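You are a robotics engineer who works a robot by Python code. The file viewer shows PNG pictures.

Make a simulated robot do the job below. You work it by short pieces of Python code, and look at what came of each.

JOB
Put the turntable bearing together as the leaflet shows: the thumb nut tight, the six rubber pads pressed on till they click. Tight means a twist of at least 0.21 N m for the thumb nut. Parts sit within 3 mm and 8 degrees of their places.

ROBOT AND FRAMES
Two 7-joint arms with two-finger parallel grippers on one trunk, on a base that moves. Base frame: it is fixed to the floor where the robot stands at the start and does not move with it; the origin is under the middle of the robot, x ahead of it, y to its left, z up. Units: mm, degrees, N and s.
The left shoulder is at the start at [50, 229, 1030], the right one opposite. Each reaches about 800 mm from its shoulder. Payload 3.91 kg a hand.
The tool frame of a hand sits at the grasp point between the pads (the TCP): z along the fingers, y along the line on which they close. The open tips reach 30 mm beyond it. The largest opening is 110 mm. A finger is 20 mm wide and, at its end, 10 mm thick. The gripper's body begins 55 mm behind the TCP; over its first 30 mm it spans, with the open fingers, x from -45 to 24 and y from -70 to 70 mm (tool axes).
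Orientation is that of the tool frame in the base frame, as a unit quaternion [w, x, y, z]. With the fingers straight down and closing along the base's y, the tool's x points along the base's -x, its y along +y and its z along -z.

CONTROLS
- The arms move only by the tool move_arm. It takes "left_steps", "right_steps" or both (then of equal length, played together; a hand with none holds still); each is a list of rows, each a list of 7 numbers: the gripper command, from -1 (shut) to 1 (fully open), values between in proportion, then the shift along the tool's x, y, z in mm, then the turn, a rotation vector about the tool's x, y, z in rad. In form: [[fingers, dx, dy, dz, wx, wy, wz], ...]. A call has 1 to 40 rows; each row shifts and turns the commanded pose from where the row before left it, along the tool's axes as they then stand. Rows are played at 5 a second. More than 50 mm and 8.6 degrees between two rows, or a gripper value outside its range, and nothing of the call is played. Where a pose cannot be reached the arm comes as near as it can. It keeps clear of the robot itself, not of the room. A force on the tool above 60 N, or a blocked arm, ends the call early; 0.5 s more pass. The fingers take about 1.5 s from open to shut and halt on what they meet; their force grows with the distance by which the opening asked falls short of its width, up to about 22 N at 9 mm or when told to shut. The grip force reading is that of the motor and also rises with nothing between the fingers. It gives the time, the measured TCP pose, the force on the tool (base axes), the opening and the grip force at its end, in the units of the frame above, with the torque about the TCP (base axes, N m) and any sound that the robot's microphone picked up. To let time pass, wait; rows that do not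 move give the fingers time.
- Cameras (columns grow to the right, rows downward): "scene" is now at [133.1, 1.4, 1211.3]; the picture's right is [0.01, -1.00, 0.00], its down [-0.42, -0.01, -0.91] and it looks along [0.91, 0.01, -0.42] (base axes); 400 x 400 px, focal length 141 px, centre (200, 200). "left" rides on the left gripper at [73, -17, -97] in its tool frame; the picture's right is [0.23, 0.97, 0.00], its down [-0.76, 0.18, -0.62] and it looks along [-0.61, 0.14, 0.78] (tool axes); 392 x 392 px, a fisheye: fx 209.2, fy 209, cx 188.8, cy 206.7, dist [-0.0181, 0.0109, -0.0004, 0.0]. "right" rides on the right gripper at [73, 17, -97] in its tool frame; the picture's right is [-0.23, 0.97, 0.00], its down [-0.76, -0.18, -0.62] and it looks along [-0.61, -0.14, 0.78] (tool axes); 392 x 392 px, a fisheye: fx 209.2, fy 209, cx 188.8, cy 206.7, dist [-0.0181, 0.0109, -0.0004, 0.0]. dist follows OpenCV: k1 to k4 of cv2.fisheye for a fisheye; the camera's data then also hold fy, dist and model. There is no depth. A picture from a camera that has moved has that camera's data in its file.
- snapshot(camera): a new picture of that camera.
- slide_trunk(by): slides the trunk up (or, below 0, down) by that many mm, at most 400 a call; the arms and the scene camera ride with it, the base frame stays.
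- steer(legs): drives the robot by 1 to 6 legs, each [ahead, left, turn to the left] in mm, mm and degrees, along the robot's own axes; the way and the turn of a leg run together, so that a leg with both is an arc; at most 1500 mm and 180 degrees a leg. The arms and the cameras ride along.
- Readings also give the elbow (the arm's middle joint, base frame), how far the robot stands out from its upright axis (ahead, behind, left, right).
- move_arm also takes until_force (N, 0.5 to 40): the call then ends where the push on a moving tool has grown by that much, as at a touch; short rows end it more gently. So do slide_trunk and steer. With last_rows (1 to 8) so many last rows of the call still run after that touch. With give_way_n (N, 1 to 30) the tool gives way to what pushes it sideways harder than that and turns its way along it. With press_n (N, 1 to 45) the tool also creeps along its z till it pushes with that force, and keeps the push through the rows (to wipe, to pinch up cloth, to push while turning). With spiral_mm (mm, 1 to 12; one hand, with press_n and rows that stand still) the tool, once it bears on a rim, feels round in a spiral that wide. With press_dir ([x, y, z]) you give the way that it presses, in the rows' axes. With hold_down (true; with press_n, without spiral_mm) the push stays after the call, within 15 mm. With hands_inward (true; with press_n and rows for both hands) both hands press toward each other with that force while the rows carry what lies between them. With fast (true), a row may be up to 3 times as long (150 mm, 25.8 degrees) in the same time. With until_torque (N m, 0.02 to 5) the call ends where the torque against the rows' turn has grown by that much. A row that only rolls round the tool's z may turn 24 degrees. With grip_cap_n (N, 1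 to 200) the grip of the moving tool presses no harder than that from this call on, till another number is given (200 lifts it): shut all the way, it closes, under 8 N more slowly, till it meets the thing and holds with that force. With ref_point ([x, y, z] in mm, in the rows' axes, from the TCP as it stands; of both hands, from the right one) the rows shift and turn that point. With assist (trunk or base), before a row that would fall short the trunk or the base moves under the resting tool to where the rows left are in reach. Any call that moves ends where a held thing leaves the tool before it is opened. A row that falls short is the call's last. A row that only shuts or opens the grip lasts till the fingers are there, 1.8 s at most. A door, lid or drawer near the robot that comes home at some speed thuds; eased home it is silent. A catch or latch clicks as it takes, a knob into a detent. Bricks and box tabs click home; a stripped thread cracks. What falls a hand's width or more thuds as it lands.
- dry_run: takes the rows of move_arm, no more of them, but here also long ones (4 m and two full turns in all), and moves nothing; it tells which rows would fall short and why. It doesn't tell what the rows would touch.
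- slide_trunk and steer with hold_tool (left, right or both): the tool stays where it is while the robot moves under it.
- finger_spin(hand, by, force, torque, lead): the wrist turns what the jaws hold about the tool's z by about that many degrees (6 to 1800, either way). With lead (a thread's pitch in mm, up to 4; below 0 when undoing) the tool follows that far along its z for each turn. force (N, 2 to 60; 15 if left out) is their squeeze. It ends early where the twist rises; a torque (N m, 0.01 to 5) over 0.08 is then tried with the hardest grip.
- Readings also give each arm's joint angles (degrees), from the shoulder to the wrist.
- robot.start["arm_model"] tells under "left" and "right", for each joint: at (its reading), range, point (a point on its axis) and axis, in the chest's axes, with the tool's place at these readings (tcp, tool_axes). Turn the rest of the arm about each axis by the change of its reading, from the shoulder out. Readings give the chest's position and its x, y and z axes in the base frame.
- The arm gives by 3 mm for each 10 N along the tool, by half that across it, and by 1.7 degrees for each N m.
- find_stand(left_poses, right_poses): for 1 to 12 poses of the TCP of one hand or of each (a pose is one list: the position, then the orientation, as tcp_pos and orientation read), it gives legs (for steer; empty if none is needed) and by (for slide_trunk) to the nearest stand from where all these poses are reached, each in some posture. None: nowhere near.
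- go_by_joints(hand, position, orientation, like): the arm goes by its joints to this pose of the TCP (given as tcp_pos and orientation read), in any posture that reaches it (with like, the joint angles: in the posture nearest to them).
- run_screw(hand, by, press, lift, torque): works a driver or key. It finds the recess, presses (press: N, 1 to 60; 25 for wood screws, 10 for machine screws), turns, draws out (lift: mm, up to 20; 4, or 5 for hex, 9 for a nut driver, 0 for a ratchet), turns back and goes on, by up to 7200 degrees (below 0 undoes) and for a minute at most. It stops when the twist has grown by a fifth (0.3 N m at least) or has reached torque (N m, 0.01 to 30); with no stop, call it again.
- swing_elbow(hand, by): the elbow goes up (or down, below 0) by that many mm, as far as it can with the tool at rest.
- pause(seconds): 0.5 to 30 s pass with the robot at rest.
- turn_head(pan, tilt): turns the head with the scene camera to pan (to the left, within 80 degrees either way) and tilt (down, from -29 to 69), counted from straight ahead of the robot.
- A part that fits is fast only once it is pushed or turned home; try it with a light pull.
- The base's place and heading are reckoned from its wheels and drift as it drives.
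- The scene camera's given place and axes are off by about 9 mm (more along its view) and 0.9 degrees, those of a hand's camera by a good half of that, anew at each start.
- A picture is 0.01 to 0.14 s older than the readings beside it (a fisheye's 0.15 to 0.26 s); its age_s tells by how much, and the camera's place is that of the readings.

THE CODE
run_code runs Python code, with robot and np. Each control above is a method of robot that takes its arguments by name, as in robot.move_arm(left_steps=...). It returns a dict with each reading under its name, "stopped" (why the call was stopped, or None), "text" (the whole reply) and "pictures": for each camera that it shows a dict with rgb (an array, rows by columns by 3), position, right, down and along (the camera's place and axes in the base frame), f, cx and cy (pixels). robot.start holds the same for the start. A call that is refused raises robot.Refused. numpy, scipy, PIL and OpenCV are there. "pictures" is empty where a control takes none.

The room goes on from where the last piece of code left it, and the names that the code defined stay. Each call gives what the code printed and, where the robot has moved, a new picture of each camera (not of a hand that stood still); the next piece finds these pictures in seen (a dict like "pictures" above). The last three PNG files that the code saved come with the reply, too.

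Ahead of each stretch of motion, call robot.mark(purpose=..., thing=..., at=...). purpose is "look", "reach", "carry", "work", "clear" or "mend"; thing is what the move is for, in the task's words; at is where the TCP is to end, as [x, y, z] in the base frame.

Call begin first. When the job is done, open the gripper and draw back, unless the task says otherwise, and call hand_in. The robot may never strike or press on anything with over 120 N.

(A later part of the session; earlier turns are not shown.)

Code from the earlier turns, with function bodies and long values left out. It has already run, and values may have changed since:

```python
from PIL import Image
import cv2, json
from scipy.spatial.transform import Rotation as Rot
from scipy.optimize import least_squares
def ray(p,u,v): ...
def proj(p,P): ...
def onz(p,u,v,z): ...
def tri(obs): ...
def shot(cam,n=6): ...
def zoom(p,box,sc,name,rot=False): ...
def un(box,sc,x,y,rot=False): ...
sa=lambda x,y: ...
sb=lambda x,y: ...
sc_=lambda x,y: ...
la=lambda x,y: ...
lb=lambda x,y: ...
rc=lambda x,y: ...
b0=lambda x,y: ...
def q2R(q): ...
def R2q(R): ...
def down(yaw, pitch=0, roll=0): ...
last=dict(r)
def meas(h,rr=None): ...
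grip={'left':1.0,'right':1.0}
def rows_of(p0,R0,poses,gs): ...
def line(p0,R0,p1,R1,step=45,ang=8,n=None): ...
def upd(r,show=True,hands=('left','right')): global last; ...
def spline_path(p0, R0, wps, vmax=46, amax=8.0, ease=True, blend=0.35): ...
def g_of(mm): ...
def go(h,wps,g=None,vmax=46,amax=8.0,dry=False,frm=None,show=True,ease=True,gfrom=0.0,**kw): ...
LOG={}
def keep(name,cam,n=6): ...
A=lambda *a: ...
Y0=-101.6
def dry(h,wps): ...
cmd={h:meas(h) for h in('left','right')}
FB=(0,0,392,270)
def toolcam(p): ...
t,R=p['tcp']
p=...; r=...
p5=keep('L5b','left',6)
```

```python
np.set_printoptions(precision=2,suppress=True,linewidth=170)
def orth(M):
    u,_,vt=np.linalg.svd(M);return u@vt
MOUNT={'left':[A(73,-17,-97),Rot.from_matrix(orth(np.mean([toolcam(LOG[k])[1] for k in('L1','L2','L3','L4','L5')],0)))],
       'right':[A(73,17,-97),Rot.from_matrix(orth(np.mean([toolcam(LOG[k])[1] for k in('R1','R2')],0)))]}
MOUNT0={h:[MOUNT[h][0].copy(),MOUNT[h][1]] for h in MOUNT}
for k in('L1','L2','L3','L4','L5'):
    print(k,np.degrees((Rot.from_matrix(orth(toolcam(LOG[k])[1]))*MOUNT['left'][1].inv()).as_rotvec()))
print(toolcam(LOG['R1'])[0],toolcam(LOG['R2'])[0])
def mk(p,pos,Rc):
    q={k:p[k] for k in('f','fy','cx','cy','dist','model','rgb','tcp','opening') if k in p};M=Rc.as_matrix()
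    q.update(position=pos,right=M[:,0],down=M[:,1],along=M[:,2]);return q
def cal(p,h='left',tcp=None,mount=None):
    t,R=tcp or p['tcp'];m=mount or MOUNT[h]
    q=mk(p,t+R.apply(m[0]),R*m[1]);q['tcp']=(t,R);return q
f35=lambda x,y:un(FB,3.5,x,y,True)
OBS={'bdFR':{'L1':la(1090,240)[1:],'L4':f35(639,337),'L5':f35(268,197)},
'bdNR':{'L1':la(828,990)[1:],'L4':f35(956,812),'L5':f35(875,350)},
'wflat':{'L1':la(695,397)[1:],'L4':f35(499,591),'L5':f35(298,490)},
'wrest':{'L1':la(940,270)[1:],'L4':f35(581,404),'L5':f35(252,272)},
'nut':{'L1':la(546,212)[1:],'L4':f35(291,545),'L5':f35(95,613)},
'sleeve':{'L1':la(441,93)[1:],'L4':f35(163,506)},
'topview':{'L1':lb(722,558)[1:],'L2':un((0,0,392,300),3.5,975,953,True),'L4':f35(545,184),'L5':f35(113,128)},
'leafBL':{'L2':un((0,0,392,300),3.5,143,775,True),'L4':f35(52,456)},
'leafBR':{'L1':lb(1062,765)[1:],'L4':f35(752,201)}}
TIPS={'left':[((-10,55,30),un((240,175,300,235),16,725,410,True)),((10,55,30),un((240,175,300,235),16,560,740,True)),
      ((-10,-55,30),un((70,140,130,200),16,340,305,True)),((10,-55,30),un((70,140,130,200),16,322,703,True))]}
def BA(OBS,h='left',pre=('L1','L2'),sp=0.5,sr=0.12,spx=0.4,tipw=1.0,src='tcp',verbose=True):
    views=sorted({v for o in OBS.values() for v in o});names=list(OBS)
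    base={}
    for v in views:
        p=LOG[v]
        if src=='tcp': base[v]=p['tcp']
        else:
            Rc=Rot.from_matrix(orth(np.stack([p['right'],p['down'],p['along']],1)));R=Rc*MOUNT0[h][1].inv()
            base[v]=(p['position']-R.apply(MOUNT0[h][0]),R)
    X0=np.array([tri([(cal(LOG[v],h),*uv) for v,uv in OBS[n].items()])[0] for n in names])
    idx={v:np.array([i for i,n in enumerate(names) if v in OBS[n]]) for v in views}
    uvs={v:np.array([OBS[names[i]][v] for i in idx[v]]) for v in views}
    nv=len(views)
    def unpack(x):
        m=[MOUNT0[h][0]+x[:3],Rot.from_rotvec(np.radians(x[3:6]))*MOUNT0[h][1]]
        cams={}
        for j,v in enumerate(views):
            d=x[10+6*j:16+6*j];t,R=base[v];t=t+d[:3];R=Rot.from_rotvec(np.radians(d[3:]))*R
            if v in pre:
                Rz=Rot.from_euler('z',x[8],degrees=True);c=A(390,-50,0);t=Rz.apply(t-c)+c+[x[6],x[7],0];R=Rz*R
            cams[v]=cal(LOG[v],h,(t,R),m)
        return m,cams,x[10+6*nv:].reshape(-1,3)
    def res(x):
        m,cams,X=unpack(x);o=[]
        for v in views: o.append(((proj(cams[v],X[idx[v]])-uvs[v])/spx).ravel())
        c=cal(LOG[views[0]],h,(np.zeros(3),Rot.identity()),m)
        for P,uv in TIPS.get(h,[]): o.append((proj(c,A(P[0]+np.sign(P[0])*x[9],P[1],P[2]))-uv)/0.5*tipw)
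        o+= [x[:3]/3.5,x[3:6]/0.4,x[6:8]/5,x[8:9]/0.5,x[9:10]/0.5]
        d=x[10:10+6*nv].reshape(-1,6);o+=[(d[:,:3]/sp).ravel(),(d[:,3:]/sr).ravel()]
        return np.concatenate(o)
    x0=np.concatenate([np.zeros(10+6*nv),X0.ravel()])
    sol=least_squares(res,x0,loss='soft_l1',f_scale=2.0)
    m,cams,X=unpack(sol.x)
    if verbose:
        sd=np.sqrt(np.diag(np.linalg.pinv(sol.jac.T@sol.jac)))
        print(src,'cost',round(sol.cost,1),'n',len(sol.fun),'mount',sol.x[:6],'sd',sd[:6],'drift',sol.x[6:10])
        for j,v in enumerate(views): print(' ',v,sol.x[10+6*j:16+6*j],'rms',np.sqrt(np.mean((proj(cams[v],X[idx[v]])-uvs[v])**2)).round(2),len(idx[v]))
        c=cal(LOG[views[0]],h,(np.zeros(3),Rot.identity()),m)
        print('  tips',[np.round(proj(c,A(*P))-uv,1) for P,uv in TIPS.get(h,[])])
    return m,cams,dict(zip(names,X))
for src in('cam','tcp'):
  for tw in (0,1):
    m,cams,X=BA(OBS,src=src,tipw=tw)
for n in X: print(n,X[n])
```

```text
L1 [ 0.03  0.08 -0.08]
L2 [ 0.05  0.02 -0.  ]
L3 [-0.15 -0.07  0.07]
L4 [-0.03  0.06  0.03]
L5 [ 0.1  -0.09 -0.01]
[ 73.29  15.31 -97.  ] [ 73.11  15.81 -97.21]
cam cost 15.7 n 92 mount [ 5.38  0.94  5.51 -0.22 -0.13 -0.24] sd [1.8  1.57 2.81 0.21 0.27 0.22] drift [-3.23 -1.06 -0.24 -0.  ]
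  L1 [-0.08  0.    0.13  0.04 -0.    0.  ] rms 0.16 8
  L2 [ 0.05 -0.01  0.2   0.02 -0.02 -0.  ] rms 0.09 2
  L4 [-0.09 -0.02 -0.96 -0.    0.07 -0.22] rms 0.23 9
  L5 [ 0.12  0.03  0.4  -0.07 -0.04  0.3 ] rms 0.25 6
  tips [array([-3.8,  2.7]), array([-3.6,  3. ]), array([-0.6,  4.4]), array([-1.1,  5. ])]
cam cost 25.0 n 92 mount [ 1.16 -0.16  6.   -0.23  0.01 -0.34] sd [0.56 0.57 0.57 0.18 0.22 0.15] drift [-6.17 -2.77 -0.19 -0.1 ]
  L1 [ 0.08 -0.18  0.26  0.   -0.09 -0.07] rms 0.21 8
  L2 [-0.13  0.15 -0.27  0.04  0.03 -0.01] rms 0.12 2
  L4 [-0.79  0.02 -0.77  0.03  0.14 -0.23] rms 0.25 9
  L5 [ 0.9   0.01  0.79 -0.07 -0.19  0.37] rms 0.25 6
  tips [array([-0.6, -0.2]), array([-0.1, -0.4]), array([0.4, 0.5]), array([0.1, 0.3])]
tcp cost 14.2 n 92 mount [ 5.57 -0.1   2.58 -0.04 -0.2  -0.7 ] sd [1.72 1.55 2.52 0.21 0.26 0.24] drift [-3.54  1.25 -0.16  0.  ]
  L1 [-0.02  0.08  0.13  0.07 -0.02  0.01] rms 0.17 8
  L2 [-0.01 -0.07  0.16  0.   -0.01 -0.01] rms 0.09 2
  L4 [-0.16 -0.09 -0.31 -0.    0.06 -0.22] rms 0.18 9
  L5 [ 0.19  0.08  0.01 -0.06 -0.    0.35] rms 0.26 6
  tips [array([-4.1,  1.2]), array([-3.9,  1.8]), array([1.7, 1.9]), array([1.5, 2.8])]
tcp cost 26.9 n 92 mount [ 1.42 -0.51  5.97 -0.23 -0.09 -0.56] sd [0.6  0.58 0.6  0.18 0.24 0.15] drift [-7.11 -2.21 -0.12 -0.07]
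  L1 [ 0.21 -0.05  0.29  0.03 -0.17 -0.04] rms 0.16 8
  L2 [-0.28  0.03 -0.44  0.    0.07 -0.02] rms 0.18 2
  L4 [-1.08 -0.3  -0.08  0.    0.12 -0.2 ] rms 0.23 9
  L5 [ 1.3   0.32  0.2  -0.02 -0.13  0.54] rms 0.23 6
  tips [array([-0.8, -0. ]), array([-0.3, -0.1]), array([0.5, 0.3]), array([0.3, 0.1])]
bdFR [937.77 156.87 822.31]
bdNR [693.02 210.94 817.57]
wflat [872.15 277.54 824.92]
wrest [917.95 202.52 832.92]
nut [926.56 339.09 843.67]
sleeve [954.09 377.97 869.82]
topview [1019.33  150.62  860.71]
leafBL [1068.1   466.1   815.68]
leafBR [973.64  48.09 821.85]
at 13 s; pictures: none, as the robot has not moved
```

```python
from scipy.ndimage import map_coordinates, gaussian_filter
from scipy.spatial import ConvexHull
MOUNT['left']=m
def circ(c,ax,r,n=48):
    ax=np.asarray(ax,float);ax=ax/np.linalg.norm(ax);u=np.cross(ax,[0.13,0.99,0.05] if abs(ax[2])>.7 else [0,0,1.]);u/=np.linalg.norm(u);v=np.cross(ax,u)
    t=np.arange(n)*2*np.pi/n;return np.asarray(c)+r*(np.outer(np.cos(t),u)+np.outer(np.sin(t),v))
def cyl(c0,c1,r,n=48):
    return np.vstack([circ(c0,np.subtract(c1,c0),r,n),circ(c1,np.subtract(c1,c0),r,n)])
def hull_samples(cam,Pts,step=1.5):
    uv=proj(cam,Pts);hv=ConvexHull(uv).vertices;out=[]
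    acc=0
    for a,b in zip(hv,np.roll(hv,-1)):
        d=uv[b]-uv[a];Ln=np.linalg.norm(d)
        if Ln<1e-6: continue
        nrm=A(d[1],-d[0])/Ln
        while acc<Ln: out.append((a,b,acc/Ln,nrm));acc+=step
        acc-=Ln
    return out
def samp(img,uv):
    return np.stack([map_coordinates(img[...,c],[uv[...,1],uv[...,0]],order=1,mode='nearest') for c in range(img.shape[2])],-1)
def inpoly(poly,uv,margin=0):
    c=np.asarray(poly,np.float32).reshape(-1,1,2)
    return np.array([cv2.pointPolygonTest(c,(float(u),float(v)),True)>-margin for u,v in uv],bool)
def hullpoly(cam,Pts):
    uv=proj(cam,Pts);return uv[ConvexHull(uv).vertices]
def finger_polys(cam,op=None):
    t,R=cam['tcp'];op=cam.get('opening',110) if op is None else op;out=[]
    for s_ in(1,-1):
        Pts=[(x,s_*(op/2+y),z) for x in(-10,10) for y,z in((0,30),(8,30),(11,20),(0,-60),(22,-60),(20,-5))]
        out.append(hullpoly(cam,t+R.apply(Pts)))
    out.append(np.array([(0,232),(40,232),(120,253),(200,264),(320,268),(392,268),(392,392),(0,392)]))
    return out
def fit(cams,model,x0,sig,rngs=(4,2.5,1.5,1.5),occ=None,ming=6,verbose=True,step=1.5):
    # model(x)-> list of (points, [occluder point sets]); sig: prior sd (0 = fixed)
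    x0=np.array(x0,float);sig=np.array(sig,float);fr=np.where(sig>0)[0];x=x0.copy()
    imgs=[gaussian_filter(np.asarray(c['rgb'],float),(0.6,0.6,0)) for c in cams]
    for rng in rngs:
        D=[];bodies=model(x)
        for ci,c in enumerate(cams):
            polys=occ(c) if occ else []
            for bi,(Pts,oc) in enumerate(bodies):
                hs=hull_samples(c,Pts,step)
                if not hs: continue
                a=np.array([h_[0] for h_ in hs]);b=np.array([h_[1] for h_ in hs]);f=np.array([h_[2] for h_ in hs]);n=np.array([h_[3] for h_ in hs])
                uv=proj(c,Pts[a]*(1-f[:,None])+Pts[b]*f[:,None])
                ok=(uv.min(1)>3)&(uv.max(1)<imgs[ci].shape[0]-4)
                if c.get('model')=='fisheye': ok&=np.hypot(uv[:,0]-c['cx'],uv[:,1]-c['cy'])<215
                for pl_ in polys: ok&=~inpoly(pl_,uv,1.5)
                for o in oc: ok&=~inpoly(hullpoly(c,o),uv,1.0)
                ts=np.arange(-rng,rng+.01,.25)
                Q=uv[:,None,:]+ts[None,:,None]*n[:,None,:]
                G=np.linalg.norm(samp(imgs[ci],Q+.5*n[:,None,:])-samp(imgs[ci],Q-.5*n[:,None,:]),axis=-1)
                k=np.argmax(G*(1-0.25*(ts/rng)**2),1);ok&=(k>0)&(k<len(ts)-1)&(G[np.arange(len(k)),k]>ming)
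                if not ok.any(): continue
                ii=np.where(ok)[0];kk=k[ii];g0,g1,g2=G[ii,kk-1],G[ii,kk],G[ii,kk+1]
                off=ts[kk]+.25*np.clip(.5*(g0-g2)/np.minimum(g0-2*g1+g2,-1e-6),-1,1)
                D.append((ci,bi,a[ii],b[ii],f[ii],n[ii],uv[ii]+off[:,None]*n[ii],np.minimum(g1/30,1)**.5))
        def res(z):
            xx=x0.copy();xx[fr]+=z;bd=model(xx);o=[]
            for ci,bi,a,b,f,n,e,w in D:
                Pts=bd[bi][0];o.append(w*np.sum((proj(cams[ci],Pts[a]*(1-f[:,None])+Pts[b]*f[:,None])-e)*n,1)/0.4)
            return np.concatenate(o+[z/sig[fr]])
        sol=least_squares(res,(x-x0)[fr],loss='cauchy',f_scale=1.5);x=x0.copy();x[fr]+=sol.x
    if verbose:
        sd=np.zeros(len(x));sd[fr]=np.sqrt(np.diag(np.linalg.pinv(sol.jac.T@sol.jac)))
        print('fit',x,'sd',sd,'n',len(sol.fun),'med',round(float(np.median(np.abs(sol.fun))*.4),2))
    fit.D=D
    return x
def draw(cam,bodies,name=None,box=None,sc=None,pts=None,rot=True,pad=14,size=900,lines=None):
    if box is None:
        uv=np.vstack([proj(cam,b[0] if isinstance(b,tuple) else b) for b in bodies]);H=cam['rgb'].shape[0]
        box=(int(max(0,uv[:,0].min()-pad)),int(max(0,uv[:,1].min()-pad)),int(min(H,uv[:,0].max()+pad)),int(min(H,uv[:,1].max()+pad)))
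    sc=sc or max(1,int(size/max(box[2]-box[0],box[3]-box[1])))
    a=np.asarray(cam['rgb'],np.float32)[box[1]:box[3],box[0]:box[2]]
    a=np.clip(cv2.resize(a,None,fx=sc,fy=sc,interpolation=cv2.INTER_CUBIC),0,255).astype('uint8').copy()
    T=lambda uv:np.round(((np.asarray(uv)-box[:2]+.5)*sc-.5)*16).astype(np.int32)
    for b in bodies: cv2.polylines(a,[T(hullpoly(cam,b[0] if isinstance(b,tuple) else b))],True,(255,0,0),1,cv2.LINE_AA,4)
    for l_ in lines or []: cv2.polylines(a,[T(proj(cam,l_))],True,(0,255,255),1,cv2.LINE_AA,4)
    for q in (pts if pts is not None else []): cv2.circle(a,tuple(map(int,T(q))),32,(0,255,0),-1,cv2.LINE_AA,4)
    if rot: a=a[::-1,::-1]
    if name: Image.fromarray(a).save(name)
    draw.last=(box,sc)
    return a
def tile(ims,name):
    H=max(i.shape[0] for i in ims);Image.fromarray(np.hstack([np.pad(i,((0,H-i.shape[0]),(0,6),(0,0))) for i in ims])).save(name)
def dirv(yaw,el=0): 
    a,e=np.radians(yaw),np.radians(el);return A(np.cos(a)*np.cos(e),np.sin(a)*np.cos(e),np.sin(e))
def roller(x):
    c=x[:3];d=dirv(x[3],x[4]);r,w,ra,La=x[5:9]
    body=cyl(c-d*w/2,c+d*w/2,r);a1=cyl(c+d*w/2,c+d*La/2,ra,16);a2=cyl(c-d*w/2,c-d*La/2,ra,16)
    return [(body,[a1,a2]),(a1,[body]),(a2,[body])]
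c4,c5=cams['L4'],cams['L5']
R4=[(815,790),(650,873),(722,650),(566,720),(406,780),(260,818)]
R5=[(725,410),(660,615),(527,357),(447,541),(367,740),None]
ROL={}
for i,(a,b) in enumerate(zip(R4,R5)):
    if b is None: continue
    X_,e=tri([(c4,*f35(*a)),(c5,*f35(*b))])
    x=fit([c4,c5],roller,[*X_,78.4,0,14,14,3,32],[3,3,3,5,0,3,3,1,5]);ROL[i]=x
tile([draw(c,sum([roller(x) for x in ROL.values()],[]),size=700) for c in(c4,c5)],'a.png')
```

```text
fit [740.5  240.18 830.5   78.24   0.    13.54  15.85   1.59  30.25] sd [0.09 0.2  0.6  0.54 0.   0.11 0.21 0.19 0.44] n 118 med 0.24
fit [755.21 301.01 835.67  77.25   0.    14.1   15.04  -0.01  32.62] sd [0.08 0.08 0.63 0.35 0.   0.11 0.16 0.11 5.04] n 150 med 0.31
fit [800.93 227.7  834.07  79.12   0.    13.89  14.95   1.81  30.91] sd [0.14 0.2  0.5  0.56 0.   0.11 0.21 0.2  0.49] n 120 med 0.21
fit [813.51 287.81 837.29  77.05   0.    13.8   15.22   1.92  31.56] sd [0.17 0.09 0.49 0.38 0.   0.09 0.16 0.12 0.37] n 139 med 0.21
fit [825.86 348.18 840.79  76.49   0.    13.72  11.13   1.73  34.44] sd [0.24 0.13 0.57 0.41 0.   0.1  0.21 0.11 0.55] n 128 med 0.25
at 13 s; pictures: a.png
```

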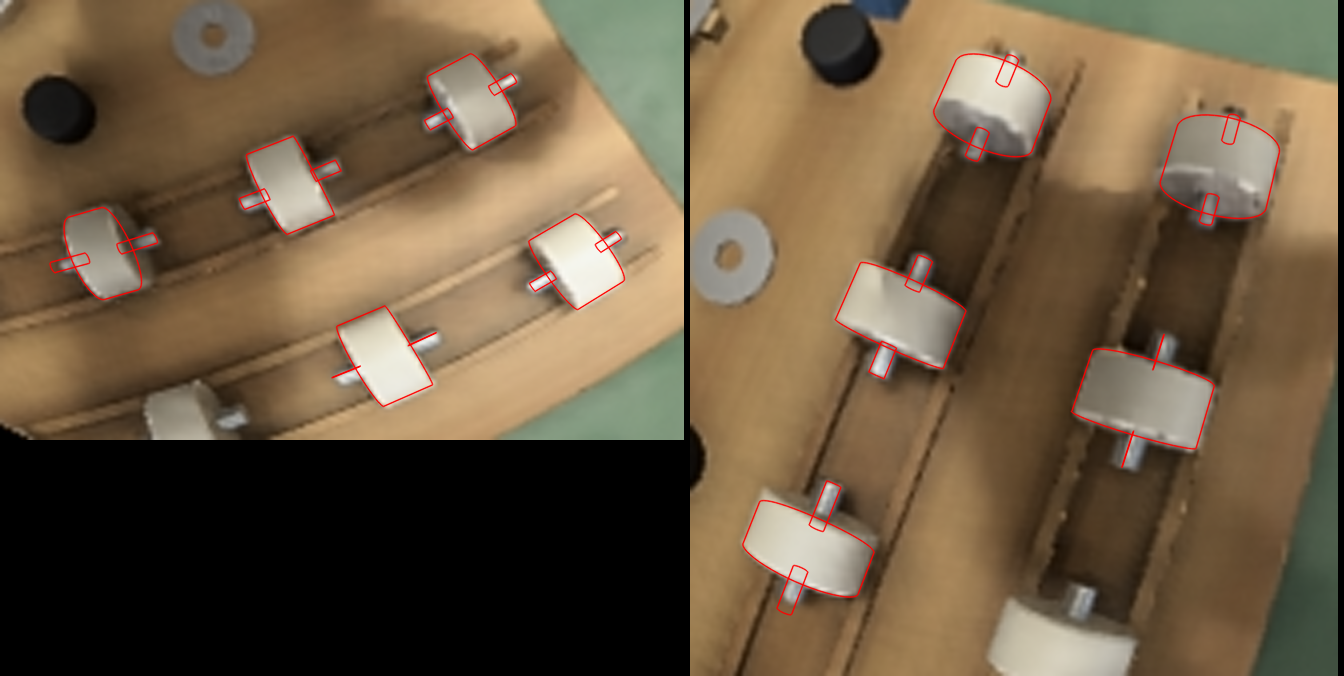

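```python
def BA(OBS,h='left',pre=('L1','L2'),sp=0.6,sr=0.15,spx=0.35,tipw=1.0,groups=(),fixz={},verbose=True,fsig=1e-4,tipsig=0.5):
    views=sorted({v for o in OBS.values() for v in o});names=list(OBS)
    def init(n):
        ob=[(cal(LOG[v],h),*uv) for v,uv in OBS[n].items()]
        return tri(ob)[0] if len(ob)>1 else onz(*ob[0],840)
    X0=np.array([init(n) for n in names])
    idx={v:np.array([i for i,n in enumerate(names) if v in OBS[n]]) for v in views}
    uvs={v:np.array([OBS[names[i]][v] for i in idx[v]]) for v in views}
    nv=len(views);G=[[names.index(n) for n in g if n in names] for g in groups];N0=12
    def mkc(v,t,R,m,x):
        c=cal(LOG[v],h,(t,R),m);c['f']=LOG[v]['f']*(1+x[10]/100);c['fy']=LOG[v]['fy']*(1+x[10]/100);return c
    def unpack(x):
        m=[MOUNT0[h][0]+x[:3],Rot.from_rotvec(np.radians(x[3:6]))*MOUNT0[h][1]]
        cams={}
        for j,v in enumerate(views):
            d=x[N0+6*j:N0+6+6*j];t,R=LOG[v]['tcp'];t=t+d[:3];R=Rot.from_rotvec(np.radians(d[3:]))*R
            if v in pre:
                Rz=Rot.from_euler('z',x[8],degrees=True);c=A(390,-50,0);t=Rz.apply(t-c)+c+[x[6],x[7],0];R=Rz*R
            cams[v]=mkc(v,t,R,m,x)
        return m,cams,x[N0+6*nv:].reshape(-1,3)
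    def tipres(x,m):
        c=mkc(views[0],np.zeros(3),Rot.identity(),m,x)
        return [proj(c,A(P[0]+np.sign(P[0])*x[9],P[1],P[2]+x[11]))-uv for P,uv in TIPS.get(h,[])]
    def res(x):
        m,cams,X=unpack(x);o=[]
        for v in views: o.append(((proj(cams[v],X[idx[v]])-uvs[v])/spx).ravel())
        o+=[e/0.5*tipw for e in tipres(x,m)]
        o+= [x[:3]/3.5,x[3:6]/0.4,x[6:8]/5,x[8:9]/0.5,x[9:10]/0.5,x[10:11]/fsig,x[11:12]/tipsig]
        d=x[N0:N0+6*nv].reshape(-1,6);o+=[(d[:,:3]/sp).ravel(),(d[:,3:]/sr).ravel()]
        for g in G: o.append((X[g,2]-X[g,2].mean())/0.1)
        for n,z in fixz.items(): o.append([(X[names.index(n),2]-z)/0.4])
        return np.concatenate(o)
    x0=np.concatenate([np.zeros(N0+6*nv),X0.ravel()])
    sol=least_squares(res,x0);sol=least_squares(res,sol.x,loss='soft_l1',f_scale=2.0)
    m,cams,X=unpack(sol.x)
    if verbose:
        sd=np.sqrt(np.diag(np.linalg.pinv(sol.jac.T@sol.jac)))
        print('cost',round(sol.cost,1),'n',len(sol.fun),'mount',sol.x[:6],'sd',sd[:6],'drift,tipw,f,tipz',sol.x[6:12])
        for j,v in enumerate(views): print(' ',v,sol.x[N0+6*j:N0+6+6*j],'rms',np.sqrt(np.mean((proj(cams[v],X[idx[v]])-uvs[v])**2)).round(2),len(idx[v]))
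        print('  tips',[np.round(e,1) for e in tipres(sol.x,m)])
    return m,cams,dict(zip(names,X))
def rbody(x): return roller(x)[:1]
for i in ROL:
    OBS['rol%d'%i]={}
    for v in('L4','L5'):
        x=ROL[i].copy();x[3:]=[77.5,0,14,15,3,32]
        x=fit([cams[v]],rbody,x,[3,3,3,3,0,0,0,0,0],rngs=(2,1.5,1.5),verbose=False)
        OBS['rol%d'%i][v]=tuple(proj(cams[v],x[:3]))
OBS['bdFL']={'L4':f35(140,519)};OBS['bdNL']={'L1':la(120,672)[1:]}
GR=[['rol%d'%i for i in range(8)],['bdFR','bdNR','bdFL','bdNL'],['leafBL','leafBR']]
for tw,fs in((0,1e-4),(0,1),(1,1),(1,1e-4)):
    m,cams,X=BA(OBS,tipw=tw,groups=GR,fsig=fs)
    print({n:X[n] for n in('rol0','rol4','bdNR','wflat')})
```

```text
cost 21.5 n 129 mount [ 3.57 -0.48  1.42 -0.11  0.08 -0.5 ] sd [1.41 1.46 2.35 0.18 0.22 0.24] drift,tipw,f,tipz [-3.89  1.38 -0.21 -0.   -0.    0.  ]
  L1 [-0.    0.09  0.22  0.09 -0.03 -0.09] rms 0.13 9
  L2 [-0.05 -0.07  0.2  -0.05  0.02  0.06] rms 0.1 2
  L4 [-0.14 -0.14 -0.6   0.03  0.06 -0.33] rms 0.19 15
  L5 [ 0.2   0.12  0.12 -0.06  0.04  0.82] rms 0.19 11
  tips [array([-2.9, -1. ]), array([-2.9, -0.6]), array([2.6, 0.1]), array([2.6, 0.7])]
{'rol0': array([739.5 , 244.03, 839.65]), 'rol4': array([826.12, 349.93, 839.67]), 'bdNR': array([692.28, 214.54, 824.07]), 'wflat': array([871.26, 280.29, 827.83])}
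cost 21.4 n 129 mount [ 3.14 -0.43  1.98 -0.07  0.06 -0.48] sd [1.76 1.47 2.78 0.21 0.22 0.24] drift,tipw,f,tipz [-3.96  1.36 -0.21 -0.   -0.23 -0.  ]
  L1 [-0.01  0.08  0.21  0.09 -0.02 -0.09] rms 0.14 9
  L2 [-0.04 -0.06  0.23 -0.04  0.01  0.07] rms 0.1 2
  L4 [-0.15 -0.14 -0.63  0.03  0.06 -0.32] rms 0.2 15
  L5 [ 0.21  0.12  0.13 -0.06  0.05  0.79] rms 0.19 11
  tips [array([-2.6, -0.9]), array([-2.5, -0.6]), array([2.7, 0.1]), array([2.6, 0.6])]
{'rol0': array([739.28, 243.81, 839.3 ]), 'rol4': array([826.06, 349.78, 839.32]), 'bdNR': array([691.94, 214.32, 823.69]), 'wflat': array([871.18, 280.08, 827.51])}
cost 26.8 n 129 mount [-0.14  0.74  7.61  0.06 -0.06 -0.38] sd [0.69 0.64 1.05 0.19 0.21 0.15] drift,tipw,f,tipz [-5.49 -0.76 -0.12 -0.12 -1.35 -0.23]
  L1 [ 0.12 -0.06  0.25  0.03 -0.09 -0.16] rms 0.16 9
  L2 [-0.19  0.05 -0.09 -0.03  0.06  0.07] rms 0.09 2
  L4 [-0.63 -0.39 -0.5   0.01  0.07 -0.25] rms 0.22 15
  L5 [ 0.74  0.4   0.32 -0.03  0.    0.71] rms 0.21 11
  tips [array([-0.5, -0.1]), array([-0., -0.]), array([0.4, 0.1]), array([0.1, 0.2])]
{'rol0': array([739.74, 241.41, 834.8 ]), 'rol4': array([827.26, 347.98, 834.82]), 'bdNR': array([691.84, 211.93, 819.29]), 'wflat': array([872.35, 277.9 , 823.3 ])}
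cost 30.6 n 129 mount [ 1.1  -0.28  5.53 -0.18  0.02 -0.49] sd [0.55 0.54 0.77 0.17 0.21 0.15] drift,tipw,f,tipz [-6.81 -0.9  -0.17 -0.1  -0.   -0.42]
  L1 [ 0.23 -0.08  0.36  0.03 -0.18 -0.15] rms 0.14 9
  L2 [-0.32  0.07 -0.62 -0.04  0.11  0.03] rms 0.14 2
  L4 [-0.99 -0.3  -0.2   0.06  0.08 -0.25] rms 0.21 15
  L5 [ 1.19  0.32  0.43 -0.03 -0.07  0.9 ] rms 0.19 11
  tips [array([-0.6, -0.1]), array([-0.2, -0.1]), array([0.4, 0.2]), array([0.2, 0.3])]
{'rol0': array([740.65, 241.28, 835.23]), 'rol4': array([827.58, 347.72, 835.24]), 'bdNR': array([693.52, 211.97, 820.34]), 'wflat': array([872.82, 277.87, 823.89])}
at 13 s; pictures: none, as the robot has not moved
```

```python
MOUNT['left']=m
YR=77.7-180
r=go('left',[(A(740.8,241.5,884),down(YR))],g=g_of(46),vmax=25)
print(r['pictures']['left']['position'])
p=keep('L6','left');print(p['position'],toolcam(p)[0])
c6=cal(p)
x=fit([c6],rbody,[740.6,241.3,835,77.7,0,14,15,3,32],[3,3,5,3,0,0,0,0,0],occ=finger_polys)
draw(c6,roller(x),'a.png',box=(110,60,290,240))
```

```text
t 14.7 stopped: None
  left tcp_pos=[741.6, 242.3, 881.5] orientation=[-0.001, 0.778, 0.628, 0.001] force=[0.7, 0.4, 0.1] moment=[0.01, 0.01, 0.01] opening=45.6 finger_force=0.1 q= [114.1, 105.1, -125.5, 130.3, 77.5, -84.8, -62.9]
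  > left joints allow a turn about the tool's z of: [110.0, -240.0]
  err [ 0.8  0.8 -2.5] [ 0.16 -0.02  0.12]
Traceback (most recent call last):
  File "code23", line 5, in <module>
    print(r['pictures']['left']['position'])
          ~~~~~~~~~~~~~^^^^^^^^
KeyError: 'left'
at 15 s; pictures: scene, left
```

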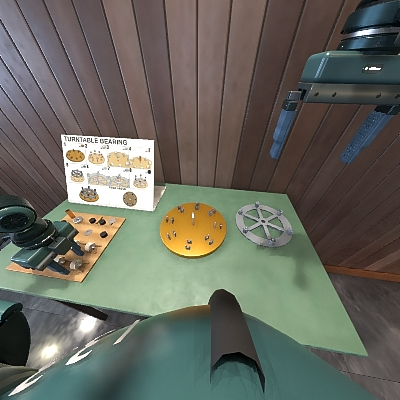

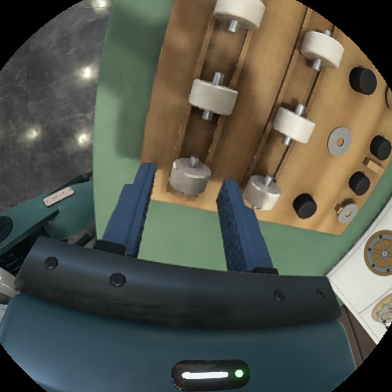

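```python
p=keep('L6','left');print(p['position'],toolcam(p)[0])
c6=cal(p)
x=fit([c6],rbody,[740.6,241.3,835,77.7,0,14,15,3,32],[3,3,5,3,0,0,0,0,0],occ=finger_polys)
t,R=c6['tcp'];print('in tool',R.inv().apply(x[:3]-t))
def tipsq(c,op=None):
    t,R=c['tcp'];op=op or c['opening']
    return [t+R.apply([(-10,s_*op/2,30),(10,s_*op/2,30),(10,s_*op/2,0),(-10,s_*op/2,0)]) for s_ in(1,-1)]
draw(c6,roller(x),'a.png',box=(120,60,360,240),lines=tipsq(c6),sc=6)
```

```text
[741.4 316.3 978.5] [ 72.56 -15.84 -96.79]
fit [743.28 240.56 837.39  77.62   0.    14.    15.     3.    32.  ] sd [0.06 0.25 0.42 0.62 0.   0.   0.   0.   0.  ] n 74 med 0.14
in tool [-1.47  2.02 44.1 ]
at 15 s; pictures: a.png
```

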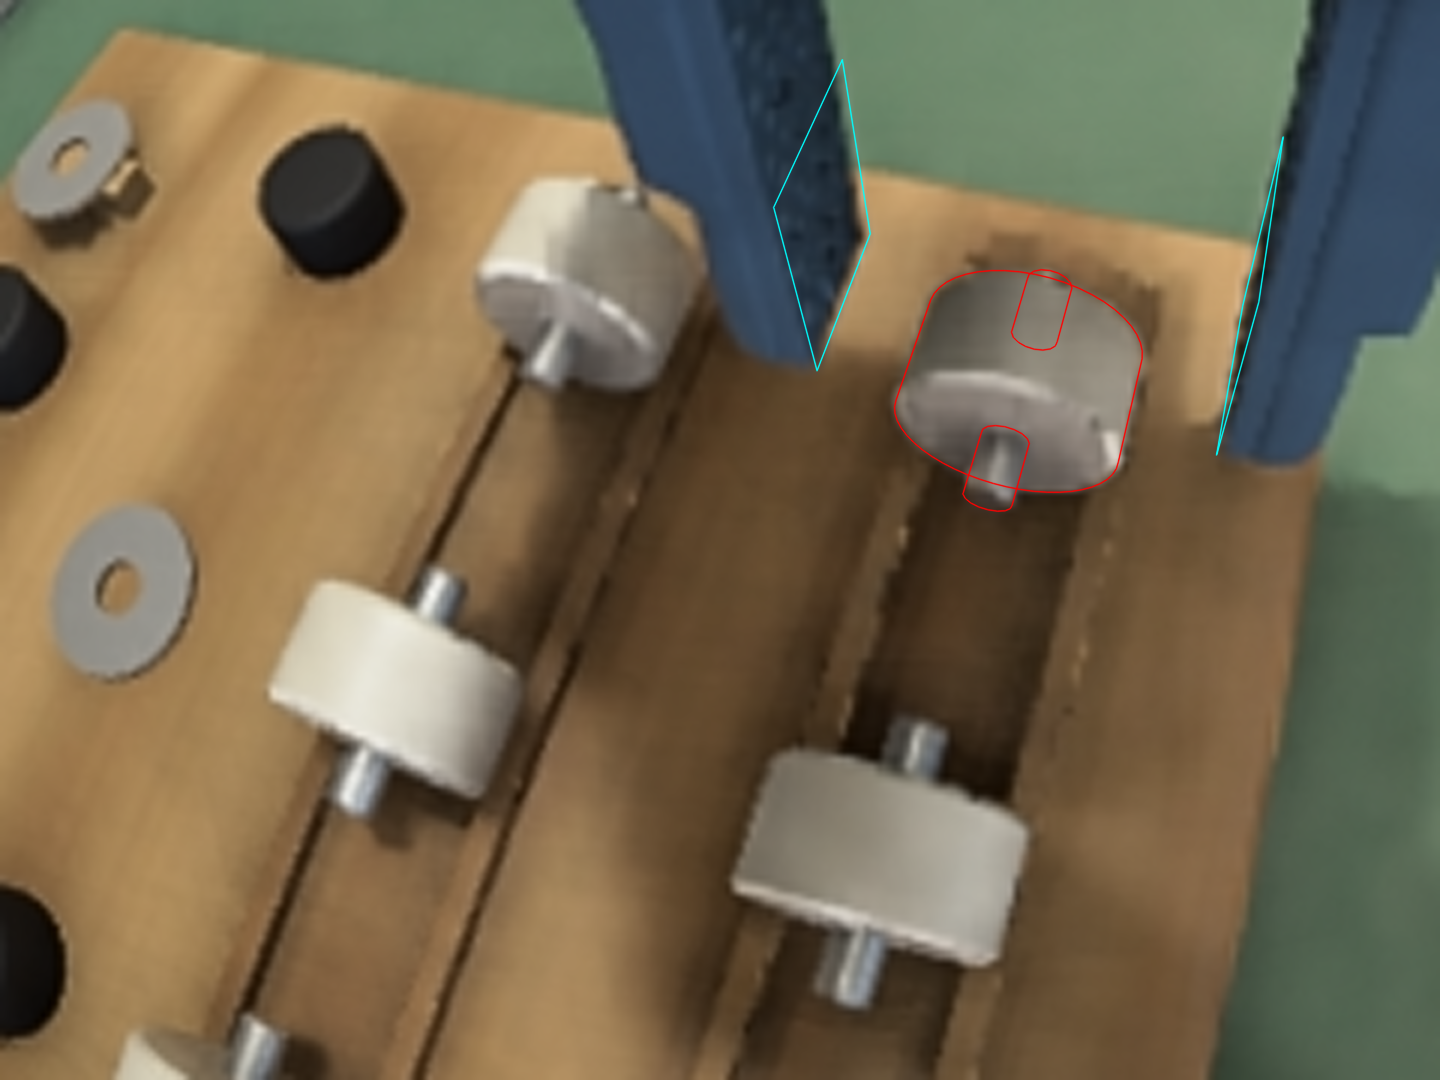

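```python
z6=lambda x,y:un((120,60,360,240),6,x,y,True)
OBS['bdFR']['L6']=z6(123,30)
def disc2(x): return [(circ(x[:3],[0,0,1],x[3]),[]),(circ(x[:3],[0,0,1],x[4]),[])]
cams['L6']=c6
for v in('L4','L5','L6'):
    for n in ('wflat',):
        x=fit([cams[v]],lambda x:disc2(x)[:1],[*X[n],13,4],[4,4,0,1,0],verbose=True);OBS[n][v]=tuple(proj(cams[v],x[:3]))
OBS['wrest']['L6']=z6(71,157)
for i in range(5):
    x=fit([c6],rbody,[*(X['rol%d'%i]+[2.6,-.5,2]),77.5,0,14,15,3,32],[3,3,3,3,0,0,0,0,0],rngs=(3,2,1.5),occ=finger_polys)
    OBS['rol%d'%i]['L6']=tuple(proj(c6,x[:3]))
del OBS['rol4']['L6']
for tw,fs in((0,1e-4),(1,1),(1,1e-4)):
    m,cams,X=BA(OBS,tipw=tw,groups=GR,fsig=fs,sp=1.0,sr=0.3)
    print({n:X[n] for n in('rol0','rol4','bdNR','wflat')})
    t,R=cams['L6']['tcp'];x=fit([cams['L6']],rbody,[*X['rol0'],77.7,0,14,15,3,32],[3,3,0,3,0,1,1,0,0],occ=finger_polys);print('tool',R.inv().apply(x[:3]-t))
```

```text
fit [873.45 278.32 823.89  14.07   4.  ] sd [0.19 0.17 0.   0.13 0.  ] n 45 med 0.14
fit [873.48 277.85 823.89  14.     4.  ] sd [0.14 0.13 0.   0.1  0.  ] n 50 med 0.09
fit [876.8  277.14 823.89  14.16   4.  ] sd [0.11 0.1  0.   0.08 0.  ] n 58 med 0.12
fit [743.28 240.56 837.4   77.61   0.    14.    15.     3.    32.  ] sd [0.06 0.24 0.42 0.62 0.   0.   0.   0.   0.  ] n 74 med 0.14
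fit [755.94 300.47 840.35  76.96   0.    14.    15.     3.    32.  ] sd [0.07 0.08 0.44 0.33 0.   0.   0.   0.   0.  ] n 82 med 0.22
fit [802.69 227.93 837.92  78.17   0.    14.    15.     3.    32.  ] sd [0.29 0.38 0.57 0.9  0.   0.   0.   0.   0.  ] n 54 med 0.15
fit [814.92 287.33 839.3   77.92   0.    14.    15.     3.    32.  ] sd [0.31 0.15 0.54 0.42 0.   0.   0.   0.   0.  ] n 69 med 0.18
fit [828.01 346.21 839.19  76.93   0.    14.    15.     3.    32.  ] sd [0.36 0.14 0.59 0.66 0.   0.   0.   0.   0.  ] n 52 med 0.2
cost 18.4 n 149 mount [ 1.87 -1.    0.95 -0.09  0.01 -0.47] sd [1.61 1.76 2.68 0.21 0.25 0.31] drift,tipw,f,tipz [-3.68  0.28 -0.09  0.    0.   -0.  ]
  L1 [-0.07  0.22  0.2   0.14  0.02 -0.13] rms 0.1 9
  L2 [-0.07 -0.2   0.17 -0.17  0.04  0.13] rms 0.05 2
  L4 [-0.06 -0.28 -0.6   0.09 -0.03 -0.18] rms 0.2 15
  L5 [ 2.1  -0.34  0.64 -0.16 -0.04  1.08] rms 0.16 11
  L6 [-1.6   0.63 -0.41  0.04  0.17 -0.21] rms 0.09 7
  tips [array([-1.5, -3. ]), array([-1.4, -2.8]), array([ 3.7, -2.2]), array([ 3.8, -1.8])]
{'rol0': array([740.68, 242.23, 841.85]), 'rol4': array([826.27, 347.7 , 841.86]), 'bdNR': array([693.76, 212.77, 826.59]), 'wflat': array([872.05, 278.83, 830.11])}
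fit [740.78 242.31 841.85  77.47   0.    14.03  14.74   3.    32.  ] sd [0.06 0.08 0.   0.62 0.   0.07 0.19 0.   0.  ] n 75 med 0.15
tool [-0.55  1.02 39.24]
cost 21.9 n 149 mount [ 0.76  0.06  6.5  -0.08 -0.06 -0.47] sd [0.73 0.73 1.05 0.21 0.25 0.19] drift,tipw,f,tipz [-5.29 -1.1  -0.06 -0.13 -0.25 -0.2 ]
  L1 [ 0.19  0.    0.33  0.04 -0.19 -0.24] rms 0.1 9
  L2 [-0.38 -0.04 -0.59 -0.14  0.19  0.1 ] rms 0.06 2
  L4 [-0.47 -0.56 -0.25  0.11 -0.09 -0.14] rms 0.21 15
  L5 [ 2.53 -0.17  0.83 -0.14 -0.1   1.09] rms 0.16 11
  L6 [-1.04  0.8  -0.28  0.06  0.13 -0.21] rms 0.09 7
  tips [array([-0.4, -0.1]), array([ 0.1, -0.1]), array([0.3, 0.1]), array([0. , 0.1])]
{'rol0': array([741.99, 240.94, 836.32]), 'rol4': array([827.89, 346.86, 836.33]), 'bdNR': array([694.95, 211.47, 821.26]), 'wflat': array([873.9 , 277.75, 824.61])}
fit [742.09 241.02 836.32  77.47   0.    14.08  14.79   3.    32.  ] sd [0.06 0.08 0.   0.62 0.   0.07 0.19 0.   0.  ] n 75 med 0.15
tool [-1.86  2.06 44.89]
cost 22.0 n 149 mount [ 0.96 -0.1   6.14 -0.12 -0.04 -0.49] sd [0.61 0.65 0.75 0.2  0.25 0.18] drift,tipw,f,tipz [-5.61 -1.02 -0.08 -0.12 -0.   -0.22]
  L1 [ 0.21 -0.    0.36  0.05 -0.21 -0.24] rms 0.1 9
  L2 [-0.41 -0.04 -0.76 -0.15  0.21  0.08] rms 0.07 2
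  L4 [-0.56 -0.53 -0.17  0.12 -0.08 -0.15] rms 0.21 15
  L5 [ 2.58 -0.16  0.88 -0.14 -0.12  1.11] rms 0.16 11
  L6 [-0.94  0.76 -0.28  0.06  0.11 -0.18] rms 0.09 7
  tips [array([-0.4, -0.1]), array([ 0. , -0.1]), array([0.3, 0.1]), array([0. , 0.1])]
{'rol0': array([742.12, 240.98, 836.48]), 'rol4': array([827.91, 346.82, 836.5 ]), 'bdNR': array([695.19, 211.54, 821.44]), 'wflat': array([873.91, 277.75, 824.77])}
fit [742.21 241.06 836.48  77.51   0.    14.07  14.77   3.    32.  ] sd [0.06 0.08 0.   0.62 0.   0.07 0.19 0.   0.  ] n 75 med 0.15
tool [-1.77  2.05 44.73]
at 15 s; pictures: none, as the robot has not moved
```

```python
upd(robot.pause(seconds=0.5),hands=('left',))
p=keep('L7','left');print(p['position'],toolcam(p)[0])
MOUNT['left']=m
c7=cal(p)
x=fit([c7],rbody,[742,241,836.5,77.7,0,14,14.8,3,32],[3,3,5,3,0,0,0,0,0],occ=finger_polys)
t,R=c7['tcp'];print('in tool',R.inv().apply(x[:3]-t))
c6=cal(LOG['L6'])
x=fit([c6],rbody,[742,241,836.5,77.7,0,14,14.8,3,32],[3,3,5,3,0,0,0,0,0],occ=finger_polys)
t,R=c6['tcp'];print('in tool',R.inv().apply(x[:3]-t))
print(last['robot x, y, heading'],last['chest position'])
```

```text
t 15.2 stopped: None
  left tcp_pos=[741.8, 242.5, 881.1] orientation=[0.0, 0.778, 0.628, 0.0] force=[0.0, 0.3, -0.1] moment=[-0.03, 0.04, 0.01] opening=45.6 finger_force=0.1 q= [114.0, 105.1, -125.5, 130.2, 77.4, -84.7, -62.9]
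[741.5 316.6 978. ] [ 72.37 -15.93 -96.9 ]
fit [743.4  240.81 837.15  77.32   0.    14.    14.8    3.    32.  ] sd [0.06 0.24 0.41 0.61 0.   0.   0.   0.   0.  ] n 74 med 0.14
in tool [-1.32  1.92 43.95]
fit [743.23 240.52 837.22  77.64   0.    14.    14.8    3.    32.  ] sd [0.06 0.24 0.41 0.61 0.   0.   0.   0.   0.  ] n 74 med 0.15
in tool [-1.52  1.99 44.27]
[396.8, -107.7, -11.5] [394.7, -106.7, 1140.7]
at 15 s; pictures: scene
```

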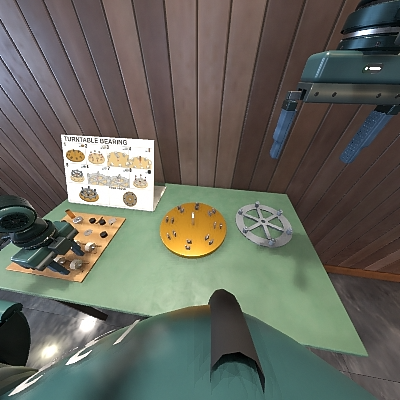

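```python
def go(h,wps,g=None,vmax=46,amax=8.0,dry=False,show=True,ease=True,gfrom=0.0,still=0,gend=None,**kw):
    p0,R0=cmd[h]
    ps=spline_path(p0,R0,wps,vmax,amax,ease)
    g1=grip[h] if g is None else g
    gs=[g1 if (i+1)/len(ps)>gfrom else grip[h] for i in range(len(ps))]
    rows=rows_of(p0,R0,ps,gs)
    rows+=[[g1,0,0,0,0,0,0]]*still
    if gend is not None: rows.append([gend,0,0,0,0,0,0]);g1=gend
    if dry:
        print(len(rows),robot.dry_run(**{h+'_steps':rows})['text']);return
    pb=meas(h)[0]
    r=robot.move_arm(**{h+'_steps':rows},**kw)
    upd(r,show,(h,));grip[h]=g1
    cmd[h]=(np.array(wps[-1][0],float),wps[-1][1])
    pm,Rm=meas(h)
    if show: print('  err',pm-cmd[h][0],np.degrees((Rm*cmd[h][1].inv()).as_rotvec()),'moved',pm-pb)
    if r['stopped']: cmd[h]=(pm,Rm)
    return r
def shifted(h,dtool,dyaw=0):
    p,R=cmd[h];return (p+meas(h)[1].apply(dtool),Rot.from_euler('z',dyaw,degrees=True)*R)
def setgrip(h,mm,**kw):
    g=g_of(mm);r=robot.move_arm(**{h+'_steps':[[g,0,0,0,0,0,0]]},**kw);grip[h]=g;return upd(r,True,(h,))
w=shifted('left',[-1.3,1.9,21]);print(w[0]-cmd['left'][0])
go('left',[w],vmax=14,gend=g_of(18))
p=keep('L8','left');c8=cal(p)
t,R=c8['tcp']
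x=fit([c8],rbody,[*(t+R.apply([0,0,23])),77.7,0,14,14.8,3,32],[3,3,5,3,0,0,0,0,0],occ=finger_polys)
print('in tool',R.inv().apply(x[:3]-t))
draw(c8,roller(x),'a.png',box=(140,130,260,240),lines=tipsq(c8),sc=8)
```

```text
[  1.58  -1.67 -21.  ]
t 16.8 stopped: None
  left tcp_pos=[742.9, 239.7, 861.1] orientation=[-0.002, 0.778, 0.628, 0.0] force=[-0.2, -0.5, 0.8] moment=[0.0, 0.02, -0.04] opening=26.5 finger_force=20.3 q= [108.6, 102.5, -125.7, 128.8, 75.9, -79.2, -61.6]
  > left joints allow a turn about the tool's z of: [110.0, -230.0]
  err [ 0.52 -0.13 -1.9 ] [0.18 0.14 0.12] moved [  1.1  -2.8 -20. ]
fit [743.42 240.   837.89  76.14   0.    14.    14.8    3.    32.  ] sd [0.18 0.33 0.54 1.03 0.   0.   0.   0.   0.  ] n 41 med 0.17
in tool [ 0.34  0.51 23.21]
at 17 s; pictures: scene, left, a.png
```

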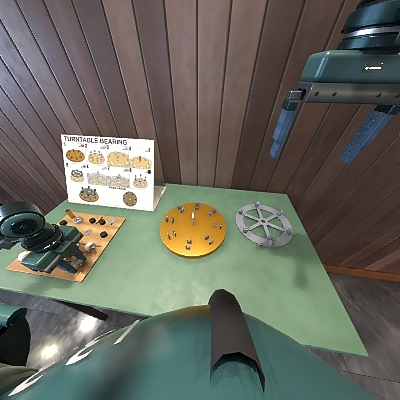

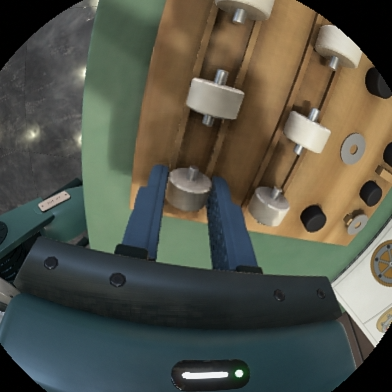

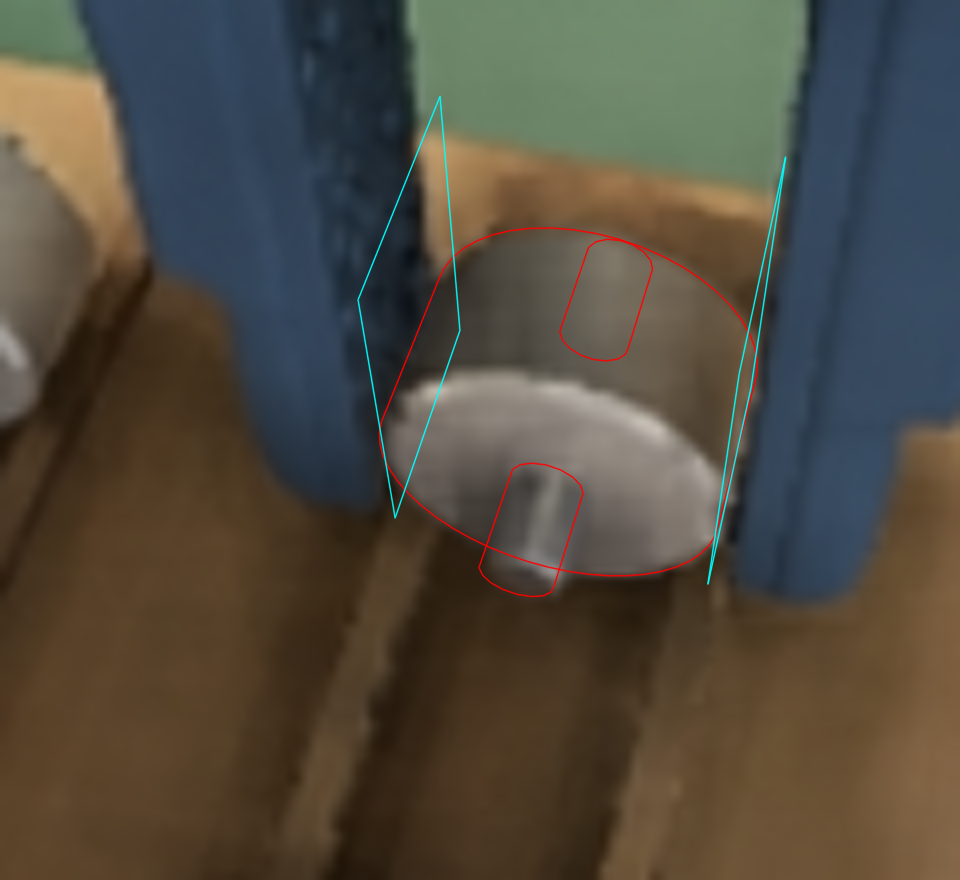

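```python
cR=cal(keep('R3','right'),'right',tcp=meas('right'))
cR1=cal(LOG['R1'],'right')
def dsk(x): return [(cyl([x[0],x[1],x[2]],[x[0],x[1],x[2]-x[4]],x[3],96),[])]
x=fit([cR],dsk,[876,-122,835,130,16],[10,10,0,10,0],rngs=(8,5,3,2),occ=finger_polys)
def ortho(c,ctr,z,half,res,name=None,yaw=0):
    n=int(2*half/res);ii,jj=np.meshgrid(np.arange(n),np.arange(n),indexing='ij')
    ex=dirv(yaw);ey=dirv(yaw+90)
    Pw=A(ctr[0],ctr[1],z)+(half-(ii+.5)*res)[...,None]*ex+(half-(jj+.5)*res)[...,None]*ey
    uv=proj(c,Pw).astype(np.float32)
    a=cv2.remap(np.asarray(c['rgb'],np.float32),uv[...,0],uv[...,1],cv2.INTER_CUBIC)
    a=np.clip(a,0,255).astype('uint8')
    if name: Image.fromarray(a).save(name)
    return a
ortho(cR,x[:2],843,150,0.3,'a.png')
```

```text
fit [ 873.99 -120.62  835.    129.84   16.  ] sd [0.22 0.19 0.   0.15 0.  ] n 178 med 0.33
at 17 s; pictures: a.png
```

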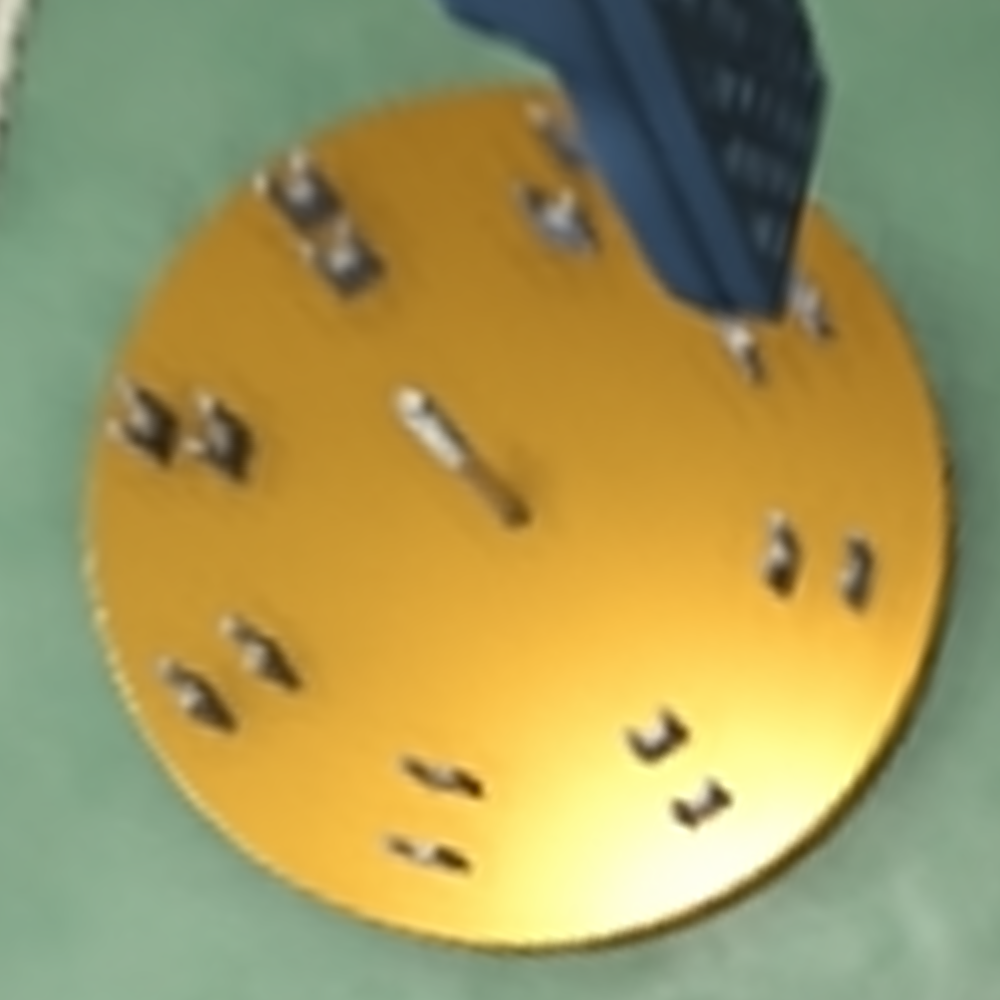

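```python
C=A(874,-120.6,0);TH=78.4
P=C+95*dirv(TH)
robot.mark(purpose="carry",thing="the first roller to its cradle",at=[P[0],P[1],875])
p0=cmd['left'][0]
go('left',[(p0+[0,0,65],cmd['left'][1]),(A(P[0],P[1],935),down(TH-180))],still=2)
p=keep('L9','left');zoom(p,FB,3.5,'a.png',True)
```

```text
t 19.3 stopped: None
  left tcp_pos=[893.6, -27.4, 935.1] orientation=[0.001, 0.775, 0.632, 0.001] force=[0.3, -0.8, -0.6] moment=[0.0, 0.02, 0.03] opening=26.5 finger_force=20.5 q= [103.9, 39.6, -111.3, 99.4, 98.6, -76.3, -33.1]
  > left joints allow a turn about the tool's z of: [140.0, -210.0]
  err [0.5  0.14 0.1 ] [-0.02 -0.16 -0.01] moved [ 150.7 -267.1   74. ]
at 19 s; pictures: scene, left, a.png
```

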